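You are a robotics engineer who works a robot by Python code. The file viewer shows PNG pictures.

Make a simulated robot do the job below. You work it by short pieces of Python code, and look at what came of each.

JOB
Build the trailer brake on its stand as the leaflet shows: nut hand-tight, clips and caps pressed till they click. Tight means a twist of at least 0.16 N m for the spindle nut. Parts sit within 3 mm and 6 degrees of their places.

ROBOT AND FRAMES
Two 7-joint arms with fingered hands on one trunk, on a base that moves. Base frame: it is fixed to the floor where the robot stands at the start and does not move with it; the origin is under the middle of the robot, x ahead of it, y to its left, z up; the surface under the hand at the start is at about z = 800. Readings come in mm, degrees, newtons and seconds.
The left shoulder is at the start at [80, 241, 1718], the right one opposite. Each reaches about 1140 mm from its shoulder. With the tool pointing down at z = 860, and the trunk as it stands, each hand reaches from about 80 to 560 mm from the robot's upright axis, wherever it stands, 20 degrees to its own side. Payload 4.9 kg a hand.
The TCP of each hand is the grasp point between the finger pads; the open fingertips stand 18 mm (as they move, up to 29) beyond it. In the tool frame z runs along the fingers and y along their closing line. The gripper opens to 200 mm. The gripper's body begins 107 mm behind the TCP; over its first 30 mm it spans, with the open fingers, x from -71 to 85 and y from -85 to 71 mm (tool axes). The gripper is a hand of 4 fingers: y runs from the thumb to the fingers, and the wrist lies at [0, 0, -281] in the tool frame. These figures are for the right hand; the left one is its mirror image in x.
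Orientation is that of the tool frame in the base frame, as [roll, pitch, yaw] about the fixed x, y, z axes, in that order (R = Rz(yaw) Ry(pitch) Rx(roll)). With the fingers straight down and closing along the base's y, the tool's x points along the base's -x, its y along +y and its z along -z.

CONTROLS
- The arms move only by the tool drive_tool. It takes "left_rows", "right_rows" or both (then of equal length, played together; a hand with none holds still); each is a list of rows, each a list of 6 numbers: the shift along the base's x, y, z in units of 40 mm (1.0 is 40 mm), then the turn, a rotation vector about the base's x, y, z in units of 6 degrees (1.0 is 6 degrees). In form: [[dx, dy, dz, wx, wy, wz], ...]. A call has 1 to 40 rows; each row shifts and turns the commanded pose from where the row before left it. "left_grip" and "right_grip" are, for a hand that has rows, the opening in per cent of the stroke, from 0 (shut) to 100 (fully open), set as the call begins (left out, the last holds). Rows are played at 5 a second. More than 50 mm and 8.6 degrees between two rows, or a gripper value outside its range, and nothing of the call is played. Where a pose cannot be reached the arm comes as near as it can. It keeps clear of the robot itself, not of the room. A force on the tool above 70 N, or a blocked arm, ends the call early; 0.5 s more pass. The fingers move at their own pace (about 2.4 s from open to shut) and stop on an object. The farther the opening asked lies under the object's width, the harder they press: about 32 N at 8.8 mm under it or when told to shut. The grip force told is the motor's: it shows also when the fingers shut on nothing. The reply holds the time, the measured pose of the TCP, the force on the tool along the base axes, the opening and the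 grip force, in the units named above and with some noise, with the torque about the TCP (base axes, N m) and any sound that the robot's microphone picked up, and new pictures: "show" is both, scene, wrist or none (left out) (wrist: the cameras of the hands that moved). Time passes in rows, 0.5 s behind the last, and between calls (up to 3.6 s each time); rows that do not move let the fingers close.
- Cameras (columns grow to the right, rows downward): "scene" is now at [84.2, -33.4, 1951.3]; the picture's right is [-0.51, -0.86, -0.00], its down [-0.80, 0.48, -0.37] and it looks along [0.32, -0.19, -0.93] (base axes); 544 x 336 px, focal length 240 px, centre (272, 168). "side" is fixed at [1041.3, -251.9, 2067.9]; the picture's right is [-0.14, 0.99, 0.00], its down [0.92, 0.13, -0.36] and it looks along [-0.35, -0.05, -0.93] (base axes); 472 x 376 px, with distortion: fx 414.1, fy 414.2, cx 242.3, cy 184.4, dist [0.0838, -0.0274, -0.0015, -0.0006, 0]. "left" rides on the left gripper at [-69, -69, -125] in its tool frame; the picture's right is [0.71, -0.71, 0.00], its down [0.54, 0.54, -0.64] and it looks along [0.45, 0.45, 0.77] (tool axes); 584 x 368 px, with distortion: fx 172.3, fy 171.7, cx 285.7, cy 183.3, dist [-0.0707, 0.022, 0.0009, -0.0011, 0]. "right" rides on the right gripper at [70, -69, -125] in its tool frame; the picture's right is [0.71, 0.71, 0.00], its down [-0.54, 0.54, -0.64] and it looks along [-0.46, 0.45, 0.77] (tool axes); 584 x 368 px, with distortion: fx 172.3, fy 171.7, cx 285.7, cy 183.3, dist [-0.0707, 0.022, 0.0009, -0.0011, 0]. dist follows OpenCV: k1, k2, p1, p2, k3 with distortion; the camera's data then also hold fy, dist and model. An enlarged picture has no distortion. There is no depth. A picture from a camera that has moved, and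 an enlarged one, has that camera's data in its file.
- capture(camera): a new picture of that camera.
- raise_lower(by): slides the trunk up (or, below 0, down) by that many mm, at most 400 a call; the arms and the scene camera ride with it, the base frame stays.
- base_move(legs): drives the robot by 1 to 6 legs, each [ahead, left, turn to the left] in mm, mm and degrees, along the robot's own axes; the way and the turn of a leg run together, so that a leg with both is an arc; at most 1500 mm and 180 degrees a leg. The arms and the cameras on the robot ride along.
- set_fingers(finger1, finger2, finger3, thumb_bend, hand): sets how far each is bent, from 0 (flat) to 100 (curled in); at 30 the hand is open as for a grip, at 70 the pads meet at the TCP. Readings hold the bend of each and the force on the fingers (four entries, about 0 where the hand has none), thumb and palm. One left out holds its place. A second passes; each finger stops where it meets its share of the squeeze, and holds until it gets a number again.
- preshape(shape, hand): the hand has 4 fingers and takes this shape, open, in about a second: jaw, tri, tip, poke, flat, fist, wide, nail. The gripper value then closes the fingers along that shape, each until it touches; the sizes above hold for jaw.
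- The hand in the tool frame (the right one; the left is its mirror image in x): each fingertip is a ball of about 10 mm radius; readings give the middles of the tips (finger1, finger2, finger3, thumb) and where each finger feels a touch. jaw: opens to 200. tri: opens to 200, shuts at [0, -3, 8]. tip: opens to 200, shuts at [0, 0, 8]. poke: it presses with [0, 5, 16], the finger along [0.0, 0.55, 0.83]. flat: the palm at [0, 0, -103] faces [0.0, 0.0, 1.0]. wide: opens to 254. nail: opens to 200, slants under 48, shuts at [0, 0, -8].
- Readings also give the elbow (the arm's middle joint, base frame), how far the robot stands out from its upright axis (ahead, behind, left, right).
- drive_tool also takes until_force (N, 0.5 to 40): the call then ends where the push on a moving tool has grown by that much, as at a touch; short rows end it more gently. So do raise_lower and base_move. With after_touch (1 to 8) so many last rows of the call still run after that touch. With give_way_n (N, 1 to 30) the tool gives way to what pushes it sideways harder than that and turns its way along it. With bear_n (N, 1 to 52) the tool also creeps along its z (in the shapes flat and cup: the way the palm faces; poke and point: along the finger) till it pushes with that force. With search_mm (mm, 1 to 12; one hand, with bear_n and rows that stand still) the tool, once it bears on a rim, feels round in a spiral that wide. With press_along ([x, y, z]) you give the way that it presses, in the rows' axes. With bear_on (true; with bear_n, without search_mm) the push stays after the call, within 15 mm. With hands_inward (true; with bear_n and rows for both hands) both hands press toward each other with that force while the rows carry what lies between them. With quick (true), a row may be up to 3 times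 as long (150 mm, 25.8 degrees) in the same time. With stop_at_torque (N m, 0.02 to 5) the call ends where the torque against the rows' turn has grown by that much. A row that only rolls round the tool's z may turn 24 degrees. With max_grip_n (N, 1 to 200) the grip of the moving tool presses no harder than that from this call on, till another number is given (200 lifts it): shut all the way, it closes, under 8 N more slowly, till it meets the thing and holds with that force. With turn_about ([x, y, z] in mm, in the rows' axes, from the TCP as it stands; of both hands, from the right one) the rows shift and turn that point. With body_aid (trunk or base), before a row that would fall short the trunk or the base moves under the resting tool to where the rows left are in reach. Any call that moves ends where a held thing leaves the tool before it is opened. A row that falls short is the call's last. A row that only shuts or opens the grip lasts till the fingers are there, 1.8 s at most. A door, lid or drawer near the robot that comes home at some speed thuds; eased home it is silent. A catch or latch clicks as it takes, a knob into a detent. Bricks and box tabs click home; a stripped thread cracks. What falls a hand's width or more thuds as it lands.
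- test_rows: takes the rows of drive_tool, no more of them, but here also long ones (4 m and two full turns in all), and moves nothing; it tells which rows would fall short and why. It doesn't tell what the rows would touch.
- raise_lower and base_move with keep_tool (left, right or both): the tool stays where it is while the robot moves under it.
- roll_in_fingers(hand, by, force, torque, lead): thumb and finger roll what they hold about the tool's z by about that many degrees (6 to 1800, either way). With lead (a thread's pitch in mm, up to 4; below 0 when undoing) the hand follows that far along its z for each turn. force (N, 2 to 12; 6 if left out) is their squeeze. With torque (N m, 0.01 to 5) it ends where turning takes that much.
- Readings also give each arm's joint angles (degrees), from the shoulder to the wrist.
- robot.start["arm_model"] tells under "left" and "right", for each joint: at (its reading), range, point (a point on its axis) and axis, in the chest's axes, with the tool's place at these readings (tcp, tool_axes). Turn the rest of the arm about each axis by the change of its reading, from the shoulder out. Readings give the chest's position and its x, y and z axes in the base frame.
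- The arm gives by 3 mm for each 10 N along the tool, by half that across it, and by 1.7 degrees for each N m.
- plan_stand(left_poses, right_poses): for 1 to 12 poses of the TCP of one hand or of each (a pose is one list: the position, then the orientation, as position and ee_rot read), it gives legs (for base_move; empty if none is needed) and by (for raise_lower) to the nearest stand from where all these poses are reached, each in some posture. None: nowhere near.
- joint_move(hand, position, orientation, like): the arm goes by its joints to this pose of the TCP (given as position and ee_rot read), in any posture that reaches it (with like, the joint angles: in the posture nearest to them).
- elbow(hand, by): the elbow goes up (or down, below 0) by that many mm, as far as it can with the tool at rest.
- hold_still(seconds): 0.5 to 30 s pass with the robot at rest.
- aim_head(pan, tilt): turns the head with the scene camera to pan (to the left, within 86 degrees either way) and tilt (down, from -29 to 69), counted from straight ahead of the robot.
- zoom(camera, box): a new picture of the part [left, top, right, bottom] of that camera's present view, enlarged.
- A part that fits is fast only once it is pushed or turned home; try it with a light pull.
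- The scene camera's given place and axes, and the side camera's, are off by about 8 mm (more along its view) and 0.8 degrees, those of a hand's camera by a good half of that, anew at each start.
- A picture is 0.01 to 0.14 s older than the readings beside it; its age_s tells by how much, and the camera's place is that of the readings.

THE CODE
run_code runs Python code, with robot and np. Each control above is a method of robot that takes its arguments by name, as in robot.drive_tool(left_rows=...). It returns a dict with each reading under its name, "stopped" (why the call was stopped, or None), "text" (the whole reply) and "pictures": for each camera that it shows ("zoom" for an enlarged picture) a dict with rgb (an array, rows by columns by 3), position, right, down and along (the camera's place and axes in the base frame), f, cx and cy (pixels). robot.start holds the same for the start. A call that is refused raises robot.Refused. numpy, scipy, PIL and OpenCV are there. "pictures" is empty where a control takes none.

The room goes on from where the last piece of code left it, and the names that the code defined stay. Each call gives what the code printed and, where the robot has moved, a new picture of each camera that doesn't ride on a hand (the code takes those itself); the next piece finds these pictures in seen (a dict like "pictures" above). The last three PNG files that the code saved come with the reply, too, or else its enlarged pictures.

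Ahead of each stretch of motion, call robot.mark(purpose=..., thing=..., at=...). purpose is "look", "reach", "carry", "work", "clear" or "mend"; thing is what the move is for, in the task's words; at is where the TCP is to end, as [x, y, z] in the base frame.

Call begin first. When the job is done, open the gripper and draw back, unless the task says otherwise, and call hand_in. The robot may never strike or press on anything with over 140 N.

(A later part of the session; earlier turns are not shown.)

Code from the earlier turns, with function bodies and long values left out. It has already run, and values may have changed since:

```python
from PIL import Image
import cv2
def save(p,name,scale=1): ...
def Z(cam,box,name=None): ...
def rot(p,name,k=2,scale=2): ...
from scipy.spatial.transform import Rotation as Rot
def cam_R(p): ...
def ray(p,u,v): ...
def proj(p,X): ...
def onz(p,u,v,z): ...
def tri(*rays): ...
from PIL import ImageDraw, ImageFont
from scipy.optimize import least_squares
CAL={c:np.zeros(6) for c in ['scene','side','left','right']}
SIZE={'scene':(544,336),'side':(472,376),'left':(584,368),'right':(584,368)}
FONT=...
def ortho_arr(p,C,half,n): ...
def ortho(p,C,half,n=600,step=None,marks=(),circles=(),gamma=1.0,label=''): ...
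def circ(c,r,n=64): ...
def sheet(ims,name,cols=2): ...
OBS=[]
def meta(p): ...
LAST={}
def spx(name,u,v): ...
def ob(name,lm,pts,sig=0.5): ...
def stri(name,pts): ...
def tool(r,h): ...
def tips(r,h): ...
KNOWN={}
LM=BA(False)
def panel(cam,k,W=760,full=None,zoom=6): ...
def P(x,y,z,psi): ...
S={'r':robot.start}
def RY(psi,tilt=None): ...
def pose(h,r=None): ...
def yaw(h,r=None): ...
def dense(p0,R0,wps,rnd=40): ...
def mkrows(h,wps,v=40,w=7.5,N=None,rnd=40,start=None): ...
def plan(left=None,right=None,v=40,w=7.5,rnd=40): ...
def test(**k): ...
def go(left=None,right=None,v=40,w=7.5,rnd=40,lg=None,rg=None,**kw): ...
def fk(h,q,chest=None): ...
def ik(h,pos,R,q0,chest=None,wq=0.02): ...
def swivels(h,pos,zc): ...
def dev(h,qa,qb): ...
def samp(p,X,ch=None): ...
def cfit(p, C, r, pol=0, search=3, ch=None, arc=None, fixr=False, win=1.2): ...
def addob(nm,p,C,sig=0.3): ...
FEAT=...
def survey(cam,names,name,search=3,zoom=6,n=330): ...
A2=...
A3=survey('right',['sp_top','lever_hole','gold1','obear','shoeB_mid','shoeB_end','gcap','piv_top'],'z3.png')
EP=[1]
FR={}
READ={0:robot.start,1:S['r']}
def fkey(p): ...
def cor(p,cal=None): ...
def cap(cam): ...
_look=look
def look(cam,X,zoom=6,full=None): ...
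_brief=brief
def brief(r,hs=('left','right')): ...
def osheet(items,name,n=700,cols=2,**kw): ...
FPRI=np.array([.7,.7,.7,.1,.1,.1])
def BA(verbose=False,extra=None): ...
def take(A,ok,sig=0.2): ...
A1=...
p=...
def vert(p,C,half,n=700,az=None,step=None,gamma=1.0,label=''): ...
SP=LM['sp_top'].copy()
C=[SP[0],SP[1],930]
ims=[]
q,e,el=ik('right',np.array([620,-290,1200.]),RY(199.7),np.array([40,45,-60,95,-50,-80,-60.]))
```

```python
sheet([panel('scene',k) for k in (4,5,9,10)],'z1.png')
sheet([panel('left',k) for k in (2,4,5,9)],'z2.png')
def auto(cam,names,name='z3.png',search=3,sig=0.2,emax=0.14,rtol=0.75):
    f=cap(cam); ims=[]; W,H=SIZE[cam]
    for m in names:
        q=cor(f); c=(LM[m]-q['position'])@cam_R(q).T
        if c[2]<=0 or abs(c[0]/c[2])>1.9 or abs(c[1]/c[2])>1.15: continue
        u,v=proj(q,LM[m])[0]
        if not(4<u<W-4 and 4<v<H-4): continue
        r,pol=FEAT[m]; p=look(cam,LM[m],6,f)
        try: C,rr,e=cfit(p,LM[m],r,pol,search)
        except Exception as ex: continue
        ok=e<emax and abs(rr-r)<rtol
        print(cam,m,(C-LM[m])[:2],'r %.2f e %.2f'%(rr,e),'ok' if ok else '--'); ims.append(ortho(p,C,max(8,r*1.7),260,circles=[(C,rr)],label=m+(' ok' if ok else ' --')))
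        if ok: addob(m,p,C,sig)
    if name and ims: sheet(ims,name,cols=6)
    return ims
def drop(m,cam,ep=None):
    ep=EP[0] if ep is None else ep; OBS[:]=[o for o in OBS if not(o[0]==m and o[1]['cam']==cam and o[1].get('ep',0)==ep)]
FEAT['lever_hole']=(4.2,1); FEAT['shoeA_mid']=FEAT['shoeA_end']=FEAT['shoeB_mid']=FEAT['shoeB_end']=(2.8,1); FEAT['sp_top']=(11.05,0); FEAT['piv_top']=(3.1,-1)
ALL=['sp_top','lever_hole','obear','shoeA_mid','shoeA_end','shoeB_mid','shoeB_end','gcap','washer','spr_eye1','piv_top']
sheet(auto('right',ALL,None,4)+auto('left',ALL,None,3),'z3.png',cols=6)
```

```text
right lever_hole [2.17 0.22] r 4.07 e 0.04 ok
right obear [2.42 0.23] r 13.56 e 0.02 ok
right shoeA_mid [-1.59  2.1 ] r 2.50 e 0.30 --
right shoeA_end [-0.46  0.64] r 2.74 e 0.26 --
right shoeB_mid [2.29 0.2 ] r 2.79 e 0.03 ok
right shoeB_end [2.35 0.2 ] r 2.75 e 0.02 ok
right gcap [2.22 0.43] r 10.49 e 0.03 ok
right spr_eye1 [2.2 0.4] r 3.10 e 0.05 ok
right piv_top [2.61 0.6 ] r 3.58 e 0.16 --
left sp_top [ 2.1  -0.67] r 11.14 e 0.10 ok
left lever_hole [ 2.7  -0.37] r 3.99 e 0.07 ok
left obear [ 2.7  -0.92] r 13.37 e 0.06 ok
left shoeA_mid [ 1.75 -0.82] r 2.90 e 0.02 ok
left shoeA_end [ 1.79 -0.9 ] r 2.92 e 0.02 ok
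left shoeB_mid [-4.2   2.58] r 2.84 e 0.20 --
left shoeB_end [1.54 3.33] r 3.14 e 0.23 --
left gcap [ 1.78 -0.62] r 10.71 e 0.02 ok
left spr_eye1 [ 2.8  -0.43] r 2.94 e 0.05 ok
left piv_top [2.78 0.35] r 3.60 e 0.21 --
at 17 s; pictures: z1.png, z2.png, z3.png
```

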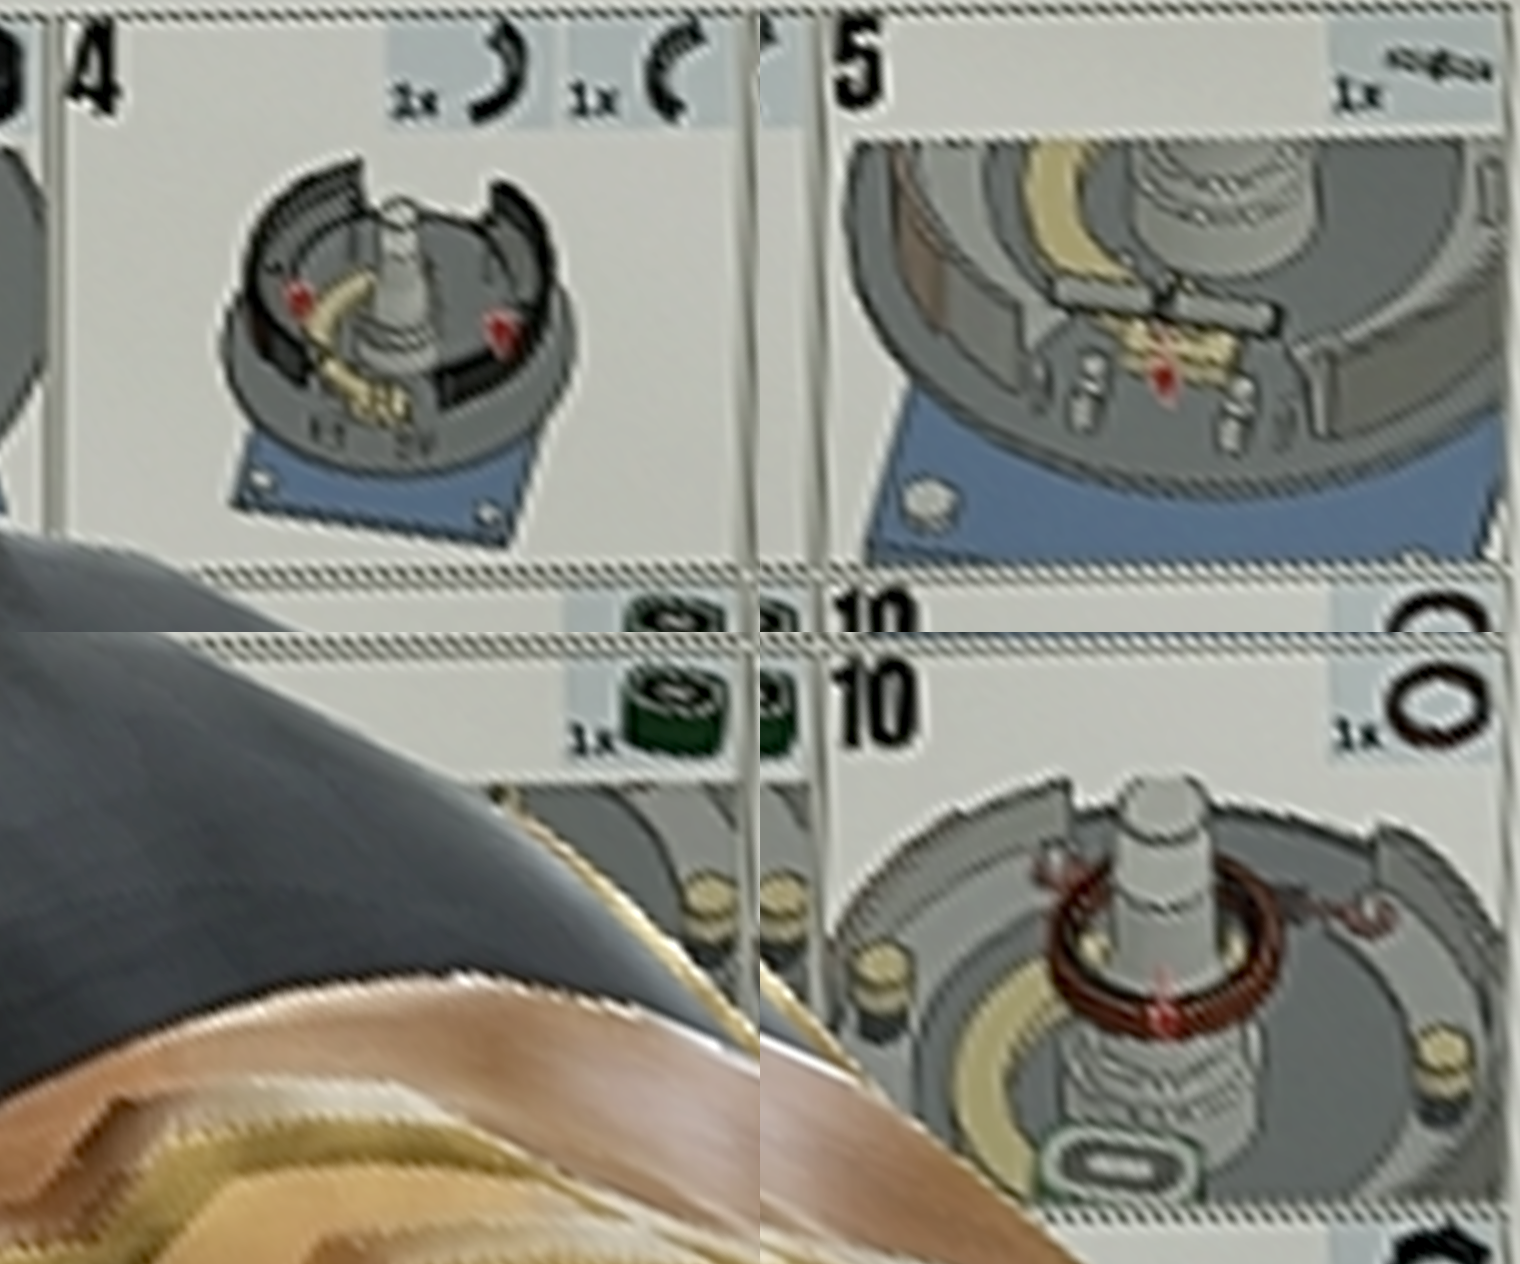

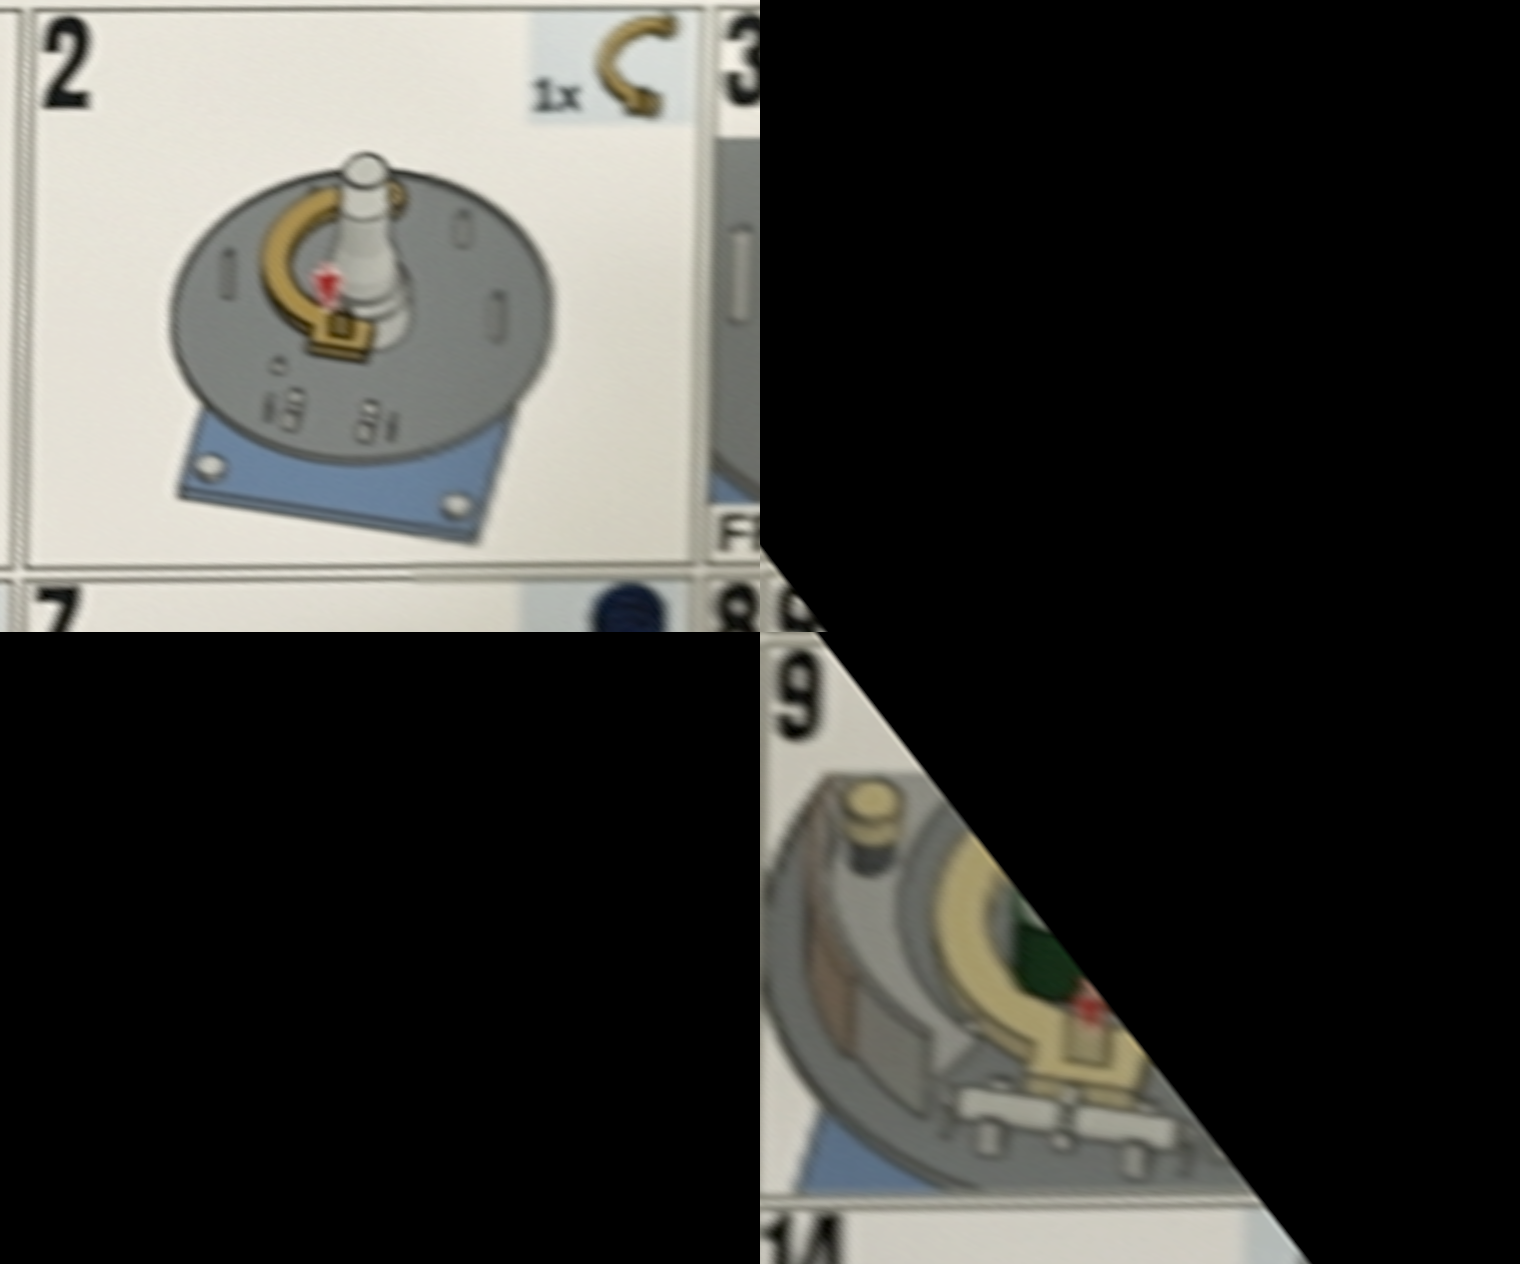

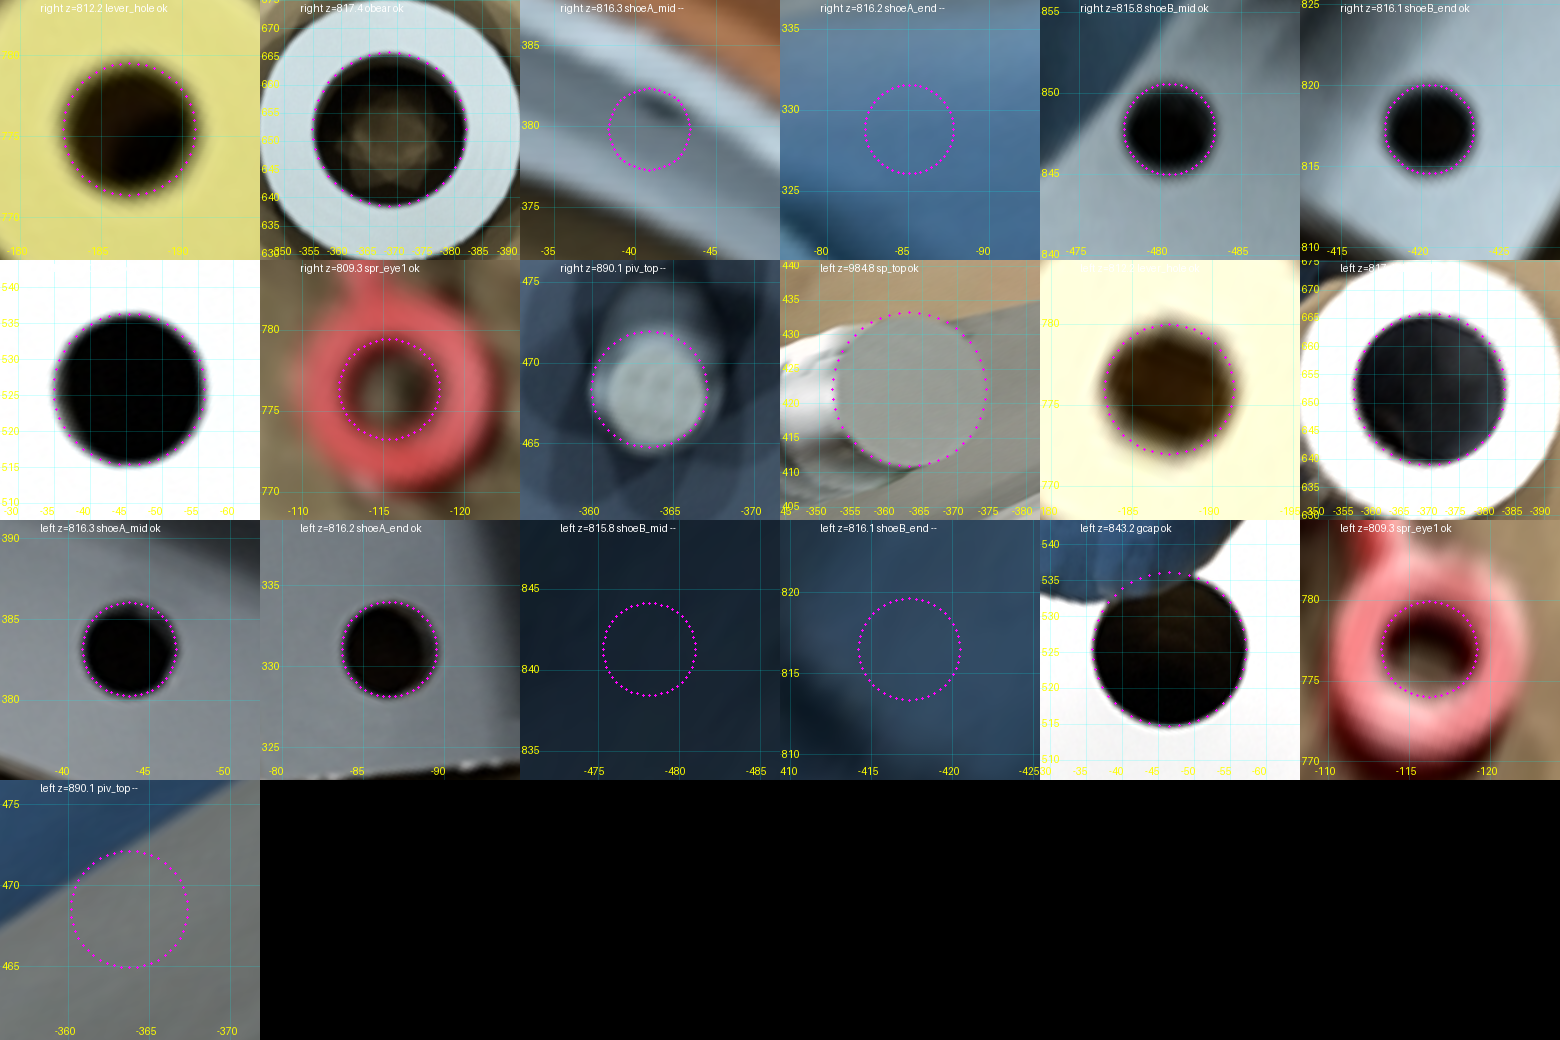

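```python
FPRI[:3]=1.0
BA(['sp_top','lever_hole'])
robot.mark(purpose="reach",thing="brake lever",at=[775,-243,920])
r=go(left=[([394,-45,910],22.4)],right=[([775,-243,1200],199.7)],rg=72)
r=brief(robot.raise_lower(by=-280,keep_tool='left')); print(r['chest position'])
```

```text
scene [-6.61  3.42 -8.36 -0.85 -0.04  0.93] sd [2.22 2.07 2.59 0.12 0.13 0.15]
side [ 0.65 -5.75 -2.84 -0.04  0.02 -0.46] sd [2.59 2.63 2.87 0.12 0.12 0.13]
left [ 0.81  3.3  -2.08 -0.05 -0.4  -0.17] sd [0.98 1.44 1.4  0.1  0.13 0.13]
right [-1.49  0.18  1.39  0.28 -0.14 -0.21] sd [1.32 1.65 1.54 0.11 0.12 0.13]
('left', 0) [-0.08 -0.15  0.31  0.   -0.   -0.03]
('left', 1) [-0.08  1.03  0.15 -0.05  0.02 -0.03]
('left', 2) [ 0.25 -0.46 -0.56  0.04 -0.04  0.04]
('right', 0) [-0.38  0.2   0.31  0.02  0.01 -0.  ]
('right', 1) [-0.63  0.3   0.08 -0.02 -0.03 -0.02]
('right', 2) [ 0.88 -0.49 -0.33  0.02  0.01  0.01]
('scene', 0) [-0.24 -0.17 -0.04 -0.02  0.01  0.  ]
('scene', 1) [ 0.08  0.26 -0.04  0.   -0.01  0.02]
lever_hole [ 773.77 -187.49  811.76] [1.09 1.02 2.28] sc0:0.3 si0:0.4 ri0:0.4 le1:0.1 si1:0.0 ri1:0.0 sc1:0.1 ri2:0.1 le2:0.1
sp_top [ 419.98 -362.59  984.58] [0.89 0.91 1.88] sc0:0.2 si0:0.7 le0:0.4 ri0:0.4 le1:0.0 si1:0.1 ri1:0.1 sc1:0.1 le2:0.1
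rms 0.6732157532225682
  > left joints allow a turn about the tool's z of: [140.0, -200.0]
  > right joints allow a turn about the tool's z of: [280.0, -100.0]
t=19.1 left [391.9, -44.4, 910.2] [-180.0, -0.2, 22.2] F [-0.4, -0.1, -0.1] T [-0.02, -0.01, -0.01] w 50.0 g 0.0
    bend [60.0, 60.0, 60.0, 60.0] ff [0.0, 0.0, 0.0, 0.0, 0.0, 0.1] tips [[-33.7, -0.3, 8.2], [-0.5, 34.0, 7.7], [35.2, -0.1, 8.2], [-0.1, -35.1, 8.7]] j [-29.1, -3.7, -12.4, 88.5, -1.0, -84.6, -26.2] el [85.8, 228.0, 1270.6]
t=19.1 right [775.1, -241.5, 1201.1] [179.8, -0.1, -160.4] F [-0.1, 0.0, -0.2] T [-0.03, -0.01, 0.0] w 143.2 g 0.0
    bend [41.0, 41.0, 41.0, 42.0] ff [0.0, 0.1, 0.0, 0.0, 0.0, 0.1] tips [[82.1, 0.6, 9.1], [0.0, 81.5, 9.5], [-82.0, 0.2, 9.8], [-0.1, -82.5, 7.9]] j [34.3, 50.8, -65.3, 75.1, 45.5, -98.6, -81.3] el [393.9, -412.4, 1449.5]
  > left hand out of reach, approached as far as the arm can: row 1
t=22.6 left [394.5, -43.9, 911.1] [179.9, -0.3, 22.2] F [-0.2, 0.1, 0.2] T [0.01, 0.01, -0.02] w 50.0 g 0.0
    bend [60.0, 60.0, 60.0, 60.0] ff [0.0, 0.1, 0.0, 0.1, 0.1, 0.0] tips [[-33.7, -0.3, 8.2], [-0.5, 34.0, 7.7], [35.2, -0.1, 8.2], [-0.1, -35.1, 8.7]] j [-30.1, -2.3, -12.0, 115.0, -0.7, -112.4, -26.1] el [95.3, 221.8, 1068.9]
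t=22.6 right [776.5, -242.1, 1001.2] [179.9, 0.0, -160.5] F [0.4, -0.2, 0.2] T [-0.01, 0.03, 0.03] w 143.2 g 0.0
    bend [41.0, 41.0, 41.0, 42.0] ff [0.1, 0.0, 0.0, 0.0, 0.1, 0.1] tips [[82.1, 0.6, 9.1], [0.0, 81.5, 9.5], [-82.0, 0.2, 9.8], [-0.1, -82.5, 7.9]] j [34.5, 51.2, -66.1, 75.0, 46.1, -98.1, -81.0] el [399.2, -413.3, 1250.6]
[1.7, -0.6, 1519.3]
at 23 s; pictures: scene, side
```

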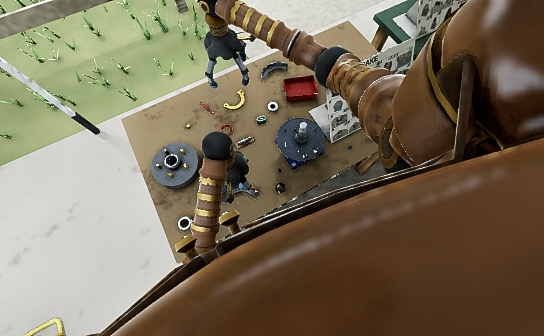

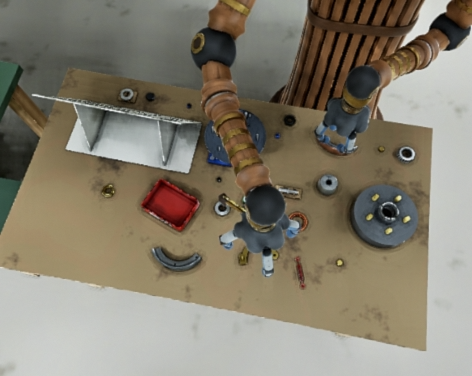

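```python
sheet(auto('right',ALL,None,4)+auto('left',ALL,None,3)+auto('scene',ALL,None,3,0.25),'z3.png',cols=7)
BA(['sp_top','lever_hole','piv_top'])
C=[775,-240,LM['lever_hole'][2]]
pl=look('right',C,2.2); osheet([(pl,C,70)],'z1.png',n=1000,cols=1,gamma=1.3)
save(cap('right'),'z2.png',2)
```

```text
right lever_hole [1.91 0.53] r 4.27 e 0.01 ok
right shoeA_mid [-1.61 -1.34] r 2.48 e 0.27 --
right gcap [-3.71 -4.2 ] r 10.05 e 0.46 --
right spr_eye1 [1.83 0.57] r 3.15 e 0.05 ok
left sp_top [ 0.6  -0.56] r 11.19 e 0.25 --
left lever_hole [-2.5   1.65] r 3.93 e 0.06 ok
left obear [-2.25  2.59] r 13.18 e 0.06 ok
left shoeA_mid [-0.53  0.81] r 2.76 e 0.06 ok
left shoeA_end [-0.29  1.2 ] r 2.62 e 0.11 ok
left shoeB_mid [ 3.35 -2.67] r 3.12 e 0.30 --
left shoeB_end [ 2.03 -3.35] r 2.48 e 0.22 --
left gcap [-0.88  2.1 ] r 12.04 e 0.29 --
left spr_eye1 [-2.57  1.23] r 2.82 e 0.07 ok
left piv_top [-4.58 -2.95] r 2.67 e 0.20 --
scene sp_top [0.28 0.08] r 11.08 e 0.08 ok
scene lever_hole [0.01 0.11] r 4.21 e 0.08 ok
scene obear [0.14 0.05] r 13.54 e 0.09 ok
scene shoeA_mid [ 0.13 -0.11] r 2.90 e 0.06 ok
scene shoeA_end [ 0.3  -0.12] r 2.94 e 0.06 ok
scene shoeB_mid [ 0.08 -0.04] r 2.87 e 0.09 ok
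scene shoeB_end [-0.01  0.14] r 2.88 e 0.06 ok
scene gcap [-1.52  2.7 ] r 10.01 e 0.39 --
scene washer [-3.54  0.54] r 12.36 e 0.50 --
scene spr_eye1 [-0.02  0.07] r 3.24 e 0.08 ok
scene piv_top [ 0.19 -0.03] r 3.19 e 0.10 ok
scene [-6.33  4.07 -9.5  -0.84 -0.05  0.96] sd [1.86 1.79 2.21 0.1  0.11 0.13]
side [ 0.3  -6.22 -4.32 -0.07  0.02 -0.44] sd [2.52 2.53 2.53 0.12 0.11 0.11]
left [ 0.81  3.14 -2.17 -0.06 -0.41 -0.15] sd [0.89 1.38 1.36 0.09 0.11 0.12]
right [-1.26 -0.47  0.99  0.27 -0.15 -0.19] sd [1.18 1.54 1.46 0.11 0.11 0.13]
('left', 0) [-0.23 -0.17  0.3   0.01 -0.02 -0.03]
('left', 1) [ 0.14  0.76  0.26 -0.04  0.03 -0.01]
('left', 2) [ 0.48 -0.73 -0.46  0.05 -0.03  0.05]
('left', 4) [-0.29  0.47 -0.19 -0.02 -0.   -0.02]
('right', 0) [-0.54  0.24  0.3   0.02  0.   -0.01]
('right', 1) [-0.81  0.36  0.05 -0.02 -0.04 -0.02]
('right', 2) [ 0.61 -0.22 -0.2   0.   -0.01  0.  ]
('right', 4) [ 0.57 -0.44 -0.11  0.03  0.03  0.01]
('scene', 0) [-0.27 -0.23 -0.02 -0.02  0.01  0.  ]
('scene', 1) [ 0.01  0.18 -0.02  0.   -0.    0.01]
('scene', 4) [ 0.11  0.15 -0.05 -0.   -0.01  0.01]
lever_hole [ 774.32 -187.53  811.  ] [0.96 0.93 2.11] sc0:0.3 si0:0.5 ri0:0.4 le1:0.1 si1:0.0 ri1:0.1 sc1:0.1 ri2:0.1 le2:0.1 ri4:0.1 le4:0.1 sc4:0.1
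piv_top [ 465.71 -364.65  889.15] [0.87 0.87 1.92] sc0:0.4 si0:0.4 le0:0.4 ri0:0.4 ri1:0.0 si1:0.0 sc4:0.0
sp_top [ 419.82 -362.79  984.  ] [0.85 0.84 1.8 ] sc0:0.2 si0:0.7 le0:0.4 ri0:0.4 le1:0.0 si1:0.1 ri1:0.1 sc1:0.0 le2:0.1 sc4:0.0
rms 0.6802492374297243
at 23 s; pictures: z3.png, z1.png, z2.png
```

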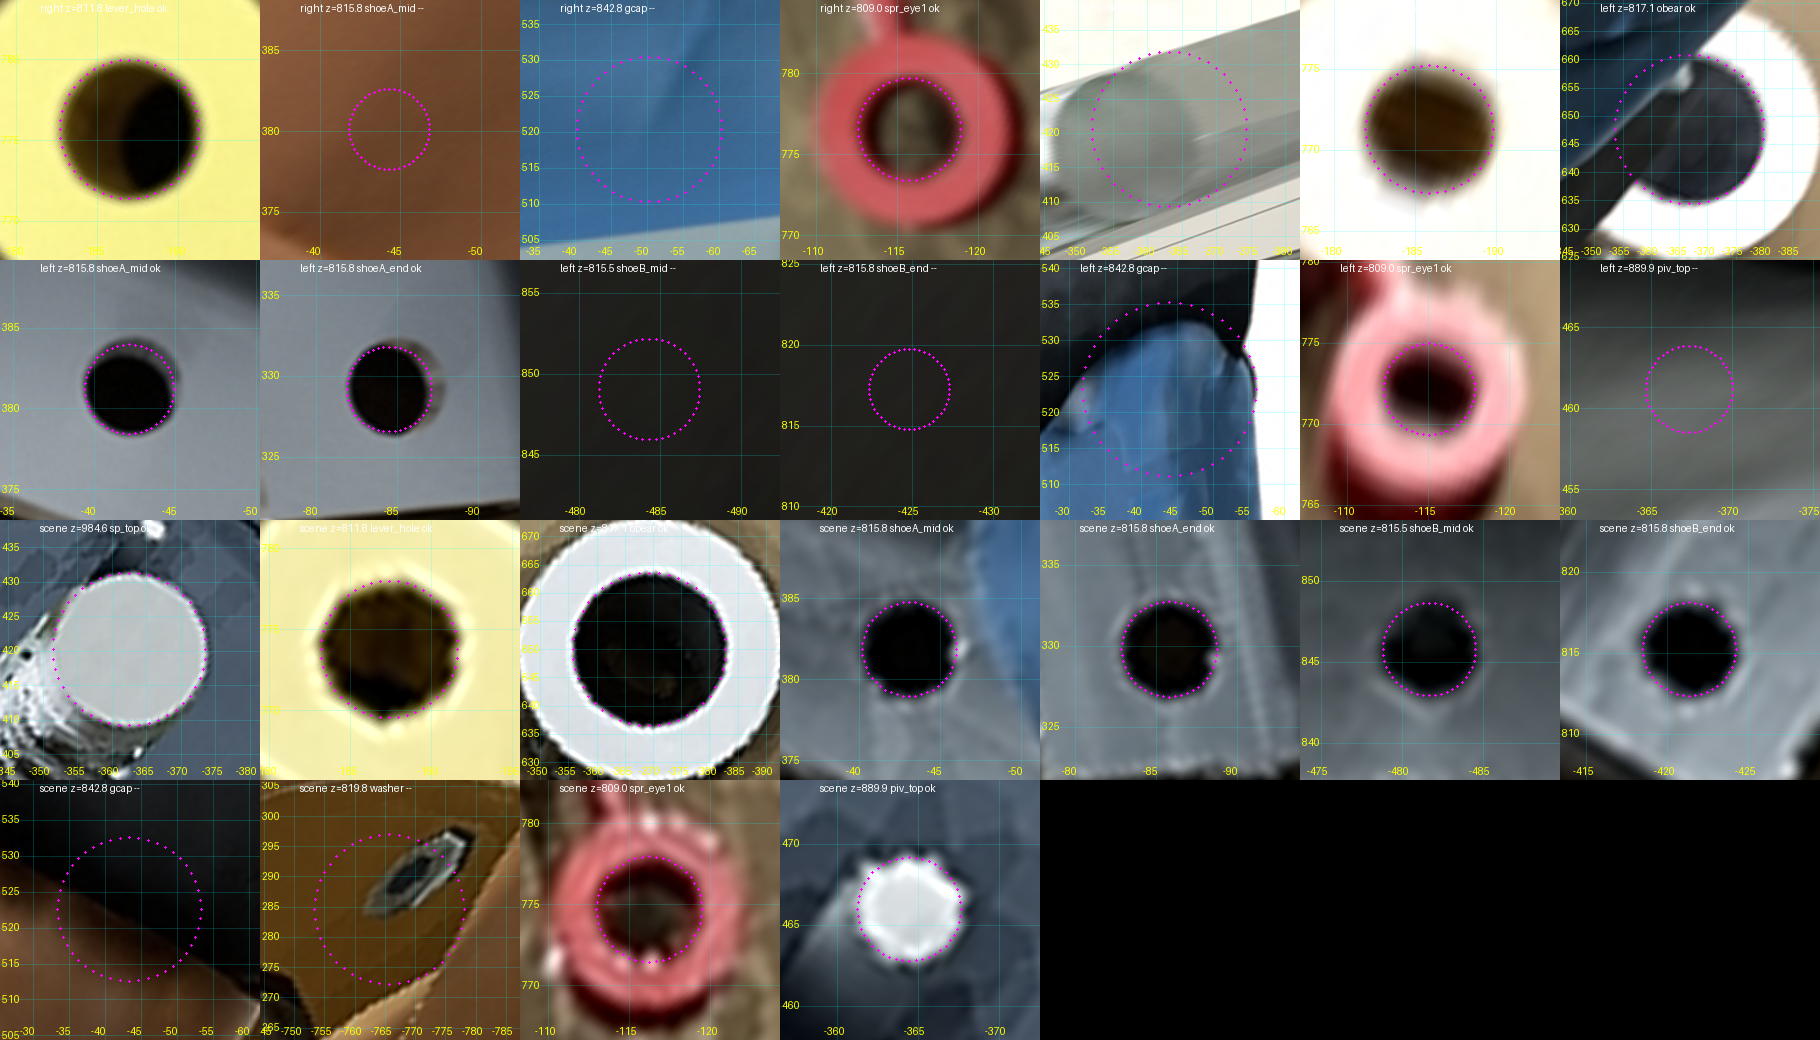

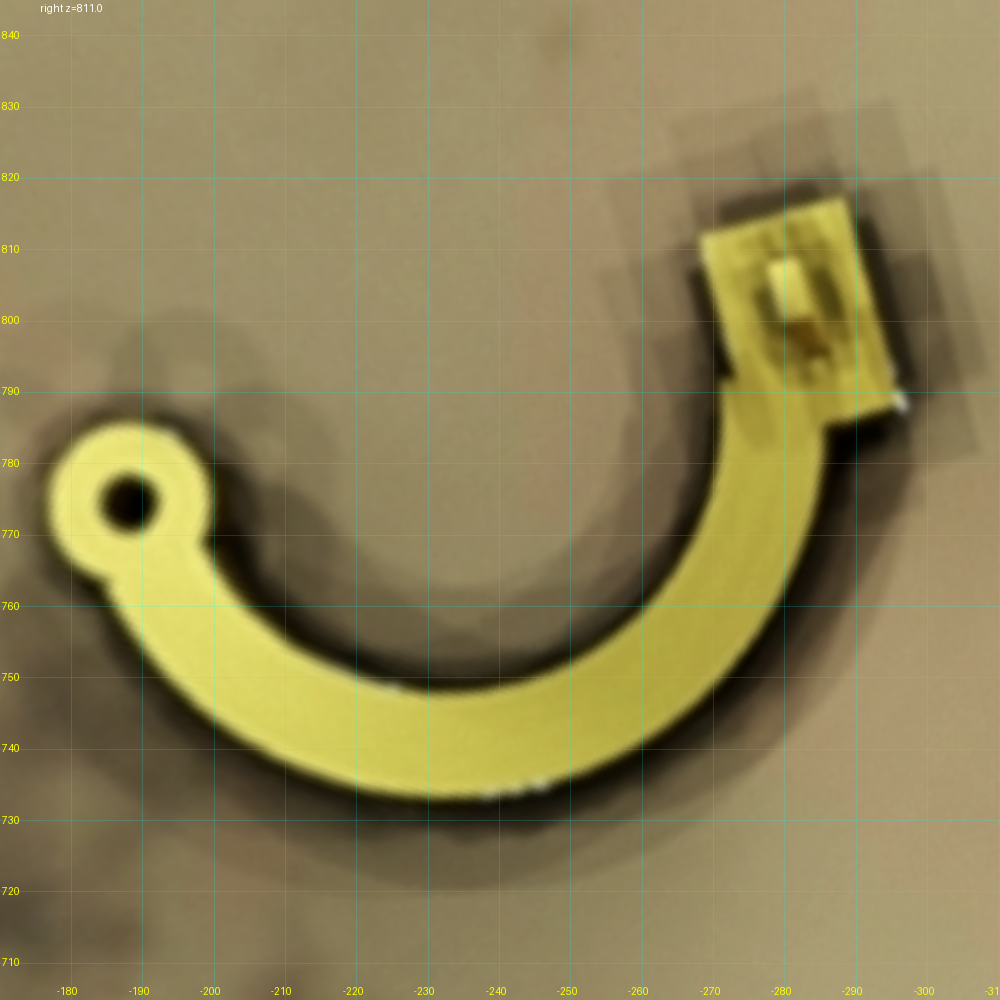

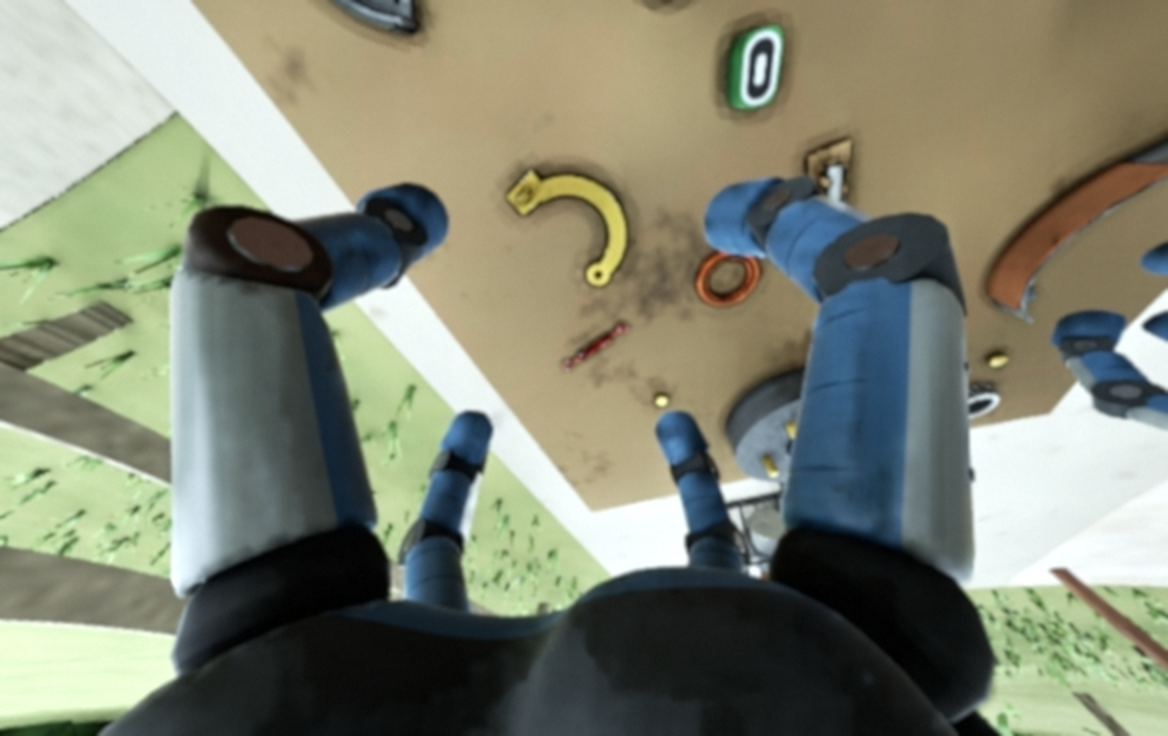

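```python
OBS[:]=[o for o in OBS if o[0] not in KNOWN]
drop('shoeA_end','left'); drop('obear','left')
BA(['sp_top','lever_hole','piv_top','HL_top','HR_top','FL_top','FR_top','s1_top','s2_top'])
zl=LM['lever_hole'][2]
pl=look('right',[775,-240,zl],3)
co,ro,e1=cfit(pl,[786.5,-232.6,zl],53.2,-1,2,ch=[.5,.5,-1],arc=(122,262)); ci_,ri,e2=cfit(pl,[786.5,-232.6,zl],38.7,1,2,ch=[.5,.5,-1],arc=(125,260))
hb,rb,e3=cfit(pl,LM['lever_hole'],11.2,-1,1,ch=[.5,.5,-1],arc=(-90,140)); print(co,ro,e1,ci_,ri,e2,hb,rb,e3)
def NOM(h):
    s=1 if h=='right' else -1; a=np.array([-s*0.45452,0.45452,0.76604]); r=np.array([0.70711,s*0.70711,0]); return np.array([s*69.3,-69.3,-125.]),np.stack([r,np.cross(a,r),a],1)
def camtcp(p):
    h=p['cam']; q=cor(p,{h:np.zeros(6),'FR':FR}); t,Rn=NOM(h); R=cam_R(q).T@Rn.T; return q['position']-R@t,Rot.from_matrix(R)
def est(h,p=None):
    p=p or cap(h); a,Ra=camtcp(p); b,Rb=pose(h); w=0.75 if fkey(p) in FR else 0.5
    return w*a+(1-w)*b,Rot.from_rotvec((Ra*Rb.inv()).as_rotvec()*w)*Rb
for k,r in READ.items():
    for h in('left','right'):
        o=[o for o in OBS if o[1]['cam']==h and o[1].get('ep',0)==k]
        if o: a,Ra=camtcp(o[0][1]); b,Rb=pose(h,r); print(k,h,'camtcp-read (tool)',Rb.inv().apply(a-b),np.degrees((Rb.inv()*Ra).as_rotvec()))
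def plan(left=None,right=None,v=40,w=7.5,rnd=40):
    W={h:x for h,x in (('left',left),('right',right)) if x}; st={h:est(h) for h in W}
    N=max(len(mkrows(h,x,v,w,rnd=rnd,start=st[h])) for h,x in W.items())
    return {h+'_rows':mkrows(h,x,v,w,N,rnd,start=st[h]) for h,x in W.items()}
lc=(co+ci_)/2; lu=hb-lc; print(np.linalg.norm(lu)); lu/=np.linalg.norm(lu); lang=np.degrees(np.arctan2(lu[1],lu[0])); lv=np.array([-lu[1],lu[0],0])
print('lever angle',lang)
for pt in [(812,-268),(817.3,-288.6),(788.6,-296.2)]:
    d=np.array([*pt,zl])-lc; print(d@lu,d@lv)
Gl=lc+lu*(-11.8)+lv*7.8; psi_l=lang+4.6+90; print(Gl,psi_l)
test(right=[([Gl[0],Gl[1],815],psi_l)])
```

```text
scene [-6.    5.24 -8.88 -0.84 -0.04  0.99] sd [2.09 2.03 3.31 0.1  0.11 0.15]
side [-0.94 -5.01 -3.97 -0.06  0.05 -0.41] sd [2.94 3.04 3.68 0.12 0.12 0.14]
left [ 0.75  1.38 -0.67 -0.05 -0.42 -0.11] sd [0.98 1.84 2.15 0.09 0.12 0.14]
right [-1.48 -2.5   1.92  0.27 -0.18 -0.16] sd [1.5  2.06 2.4  0.11 0.13 0.14]
('left', 0) [-0.18 -0.08  0.19  0.   -0.01 -0.03]
('left', 1) [ 0.1   0.73  0.3  -0.04  0.02 -0.02]
('left', 2) [ 0.43 -0.77 -0.42  0.05 -0.04  0.05]
('left', 4) [-0.27  0.26 -0.1  -0.02 -0.01  0.  ]
('right', 0) [-0.43  0.09  0.19  0.02  0.01 -0.  ]
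('right', 1) [-0.7   0.19 -0.07 -0.02 -0.03 -0.02]
('right', 2) [ 0.6  -0.16 -0.06 -0.01 -0.    0.  ]
('right', 4) [ 0.35 -0.39  0.02  0.03  0.01  0.01]
('scene', 0) [-0.23 -0.12 -0.06 -0.01  0.01  0.  ]
('scene', 1) [-0.01  0.13 -0.13  0.   -0.    0.01]
('scene', 4) [ 0.08  0.13  0.1  -0.01 -0.01  0.01]
FL_top [ 480.81 -325.53  892.97] [1.07 1.12 2.91] sc0:0.1 si0:0.4 le0:0.5 ri0:0.2
FR_top [ 477.63 -406.05  892.38] [1.24 1.3  2.94] sc0:0.1 si0:0.1 ri0:0.1
HL_top [ 422.94 -291.62  902.52] [1.06 1.12 2.96] si0:0.3 ri0:0.3
HR_top [ 416.61 -435.41  903.11] [1.3  1.37 2.9 ] sc0:0.1 si0:0.3 le0:0.2 ri0:0.6
lever_hole [ 774.68 -188.07  807.94] [1.19 1.16 3.04] sc0:0.3 si0:0.5 ri0:0.4 le1:0.1 si1:0.0 ri1:0.1 sc1:0.1 ri2:0.1 le2:0.1 ri4:0.1 le4:0.0 sc4:0.1
piv_top [ 465.38 -365.33  886.25] [1.12 1.19 2.87] sc0:0.4 si0:0.4 le0:0.4 ri0:0.4 ri1:0.0 si1:0.0 sc4:0.1
s1_top [ 375.91 -326.48  876.99] [1.12 1.17 2.96] sc0:0.3 si0:0.2 ri0:0.3
s2_top [ 392.24 -340.13  877.17] [1.13 1.19 2.96] sc0:0.5 si0:0.5 ri0:0.2
sp_top [ 419.4  -363.45  981.3 ] [1.11 1.18 2.77] sc0:0.2 si0:0.7 le0:0.3 ri0:0.4 le1:0.0 si1:0.1 ri1:0.1 sc1:0.0 le2:0.1 sc4:0.0
rms 0.3771496396697301
[ 786.94 -232.81  807.94] 53.531448142534614 0.030645396319865553 [ 786.62 -233.12  807.94] 38.40529426100601 0.036347526071750735 [ 774.65 -188.53  807.94] 11.399751116978267 0.04897418392462355
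0 left camtcp-read (tool) [ 1.18 -0.4   0.43] [-0.    0.02 -0.1 ]
0 right camtcp-read (tool) [-0.07  0.27 -0.39] [ 0.04 -0.03  0.17]
1 left camtcp-read (tool) [-0.62 -2.32  1.89] [0.11 0.14 0.01]
1 right camtcp-read (tool) [0.76 1.31 0.47] [-0.02 -0.02  0.22]
2 left camtcp-read (tool) [-0.05 -0.67  0.15] [ 0.09  0.14 -0.  ]
2 right camtcp-read (tool) [-1.07  1.24 -0.1 ] [-0.09 -0.03 -0.07]
4 left camtcp-read (tool) [-1.02 -1.65  0.88] [ 0.04 -0.14 -0.  ]
4 right camtcp-read (tool) [-0.19  1.68 -0.66] [-0.03 -0.07 -0.12]
46.05859980002631
lever angle 105.26383793436676
-40.440847835179326 -15.107915215244034
-61.709457842574736 -14.797708262839325
-61.485675378411536 14.890671979415869
[ 782.36 -246.4   807.94] 199.86383793436676
7 rows: every row is in reach
right fingertips at the last pose, as now bent (base frame): [[705.0, -276.0, 805.0], [754.0, -171.0, 805.0], [859.0, -219.0, 805.0], [810.0, -324.0, 806.0]]
at 23 s; pictures: scene, side, 284_zoom.png
```

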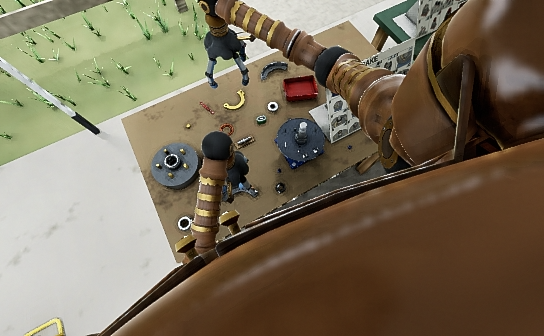

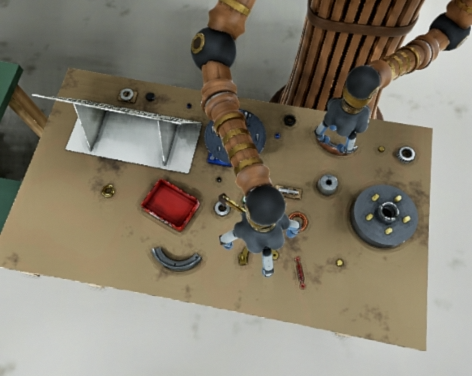

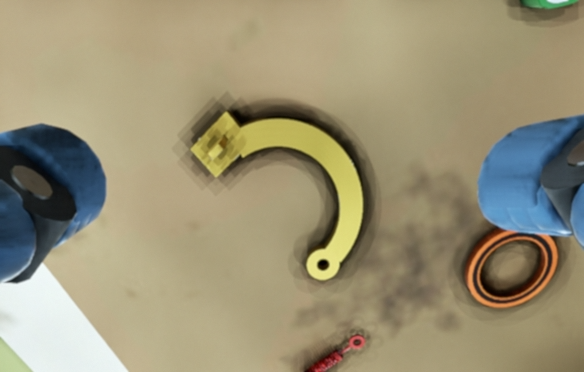

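```python
robot.mark(purpose="reach",thing="brake lever",at=[float(Gl[0]),float(Gl[1]),818])
r=go(right=[([Gl[0],Gl[1],880],psi_l),([Gl[0],Gl[1],826],psi_l)],v=30)
ims=auto('right',ALL,None,3)
print(est('right')[0],Gl)
f=cap('right'); save(f,'z1.png',2)
C=[780,-240,808]; osheet([(look('side',C,6),C,90),(look('scene',C,6),C,90)],'z2.png')
```

```text
> right joints allow a turn about the tool's z of: [280.0, -90.0]
t=24.8 right [781.5, -247.3, 827.5] [-179.8, -0.5, -159.9] F [-1.6, 0.4, 4.0] T [-0.1, 0.32, -0.07] w 143.7 g 0.1
    bend [40.0, 41.0, 41.0, 42.0] ff [3.6, 0.1, 0.0, 0.0, 0.0, 0.1] tips [[85.8, -0.7, 7.9], [0.0, 81.4, 7.8], [-82.0, 0.2, 9.8], [-0.1, -82.5, 7.9]] j [26.2, 46.6, -66.1, 50.7, 42.6, -78.5, -90.0] el [398.1, -355.2, 1223.0]
right lever_hole [3.12 2.03] r 4.12 e 0.33 --
right gcap [-1.29  3.07] r 10.87 e 0.07 ok
right spr_eye1 [0.78 1.22] r 3.10 e 0.03 ok
[ 781.38 -246.16  827.28] [ 782.36 -246.4   807.94]
at 25 s; pictures: scene, side, z1.png, z2.png
```

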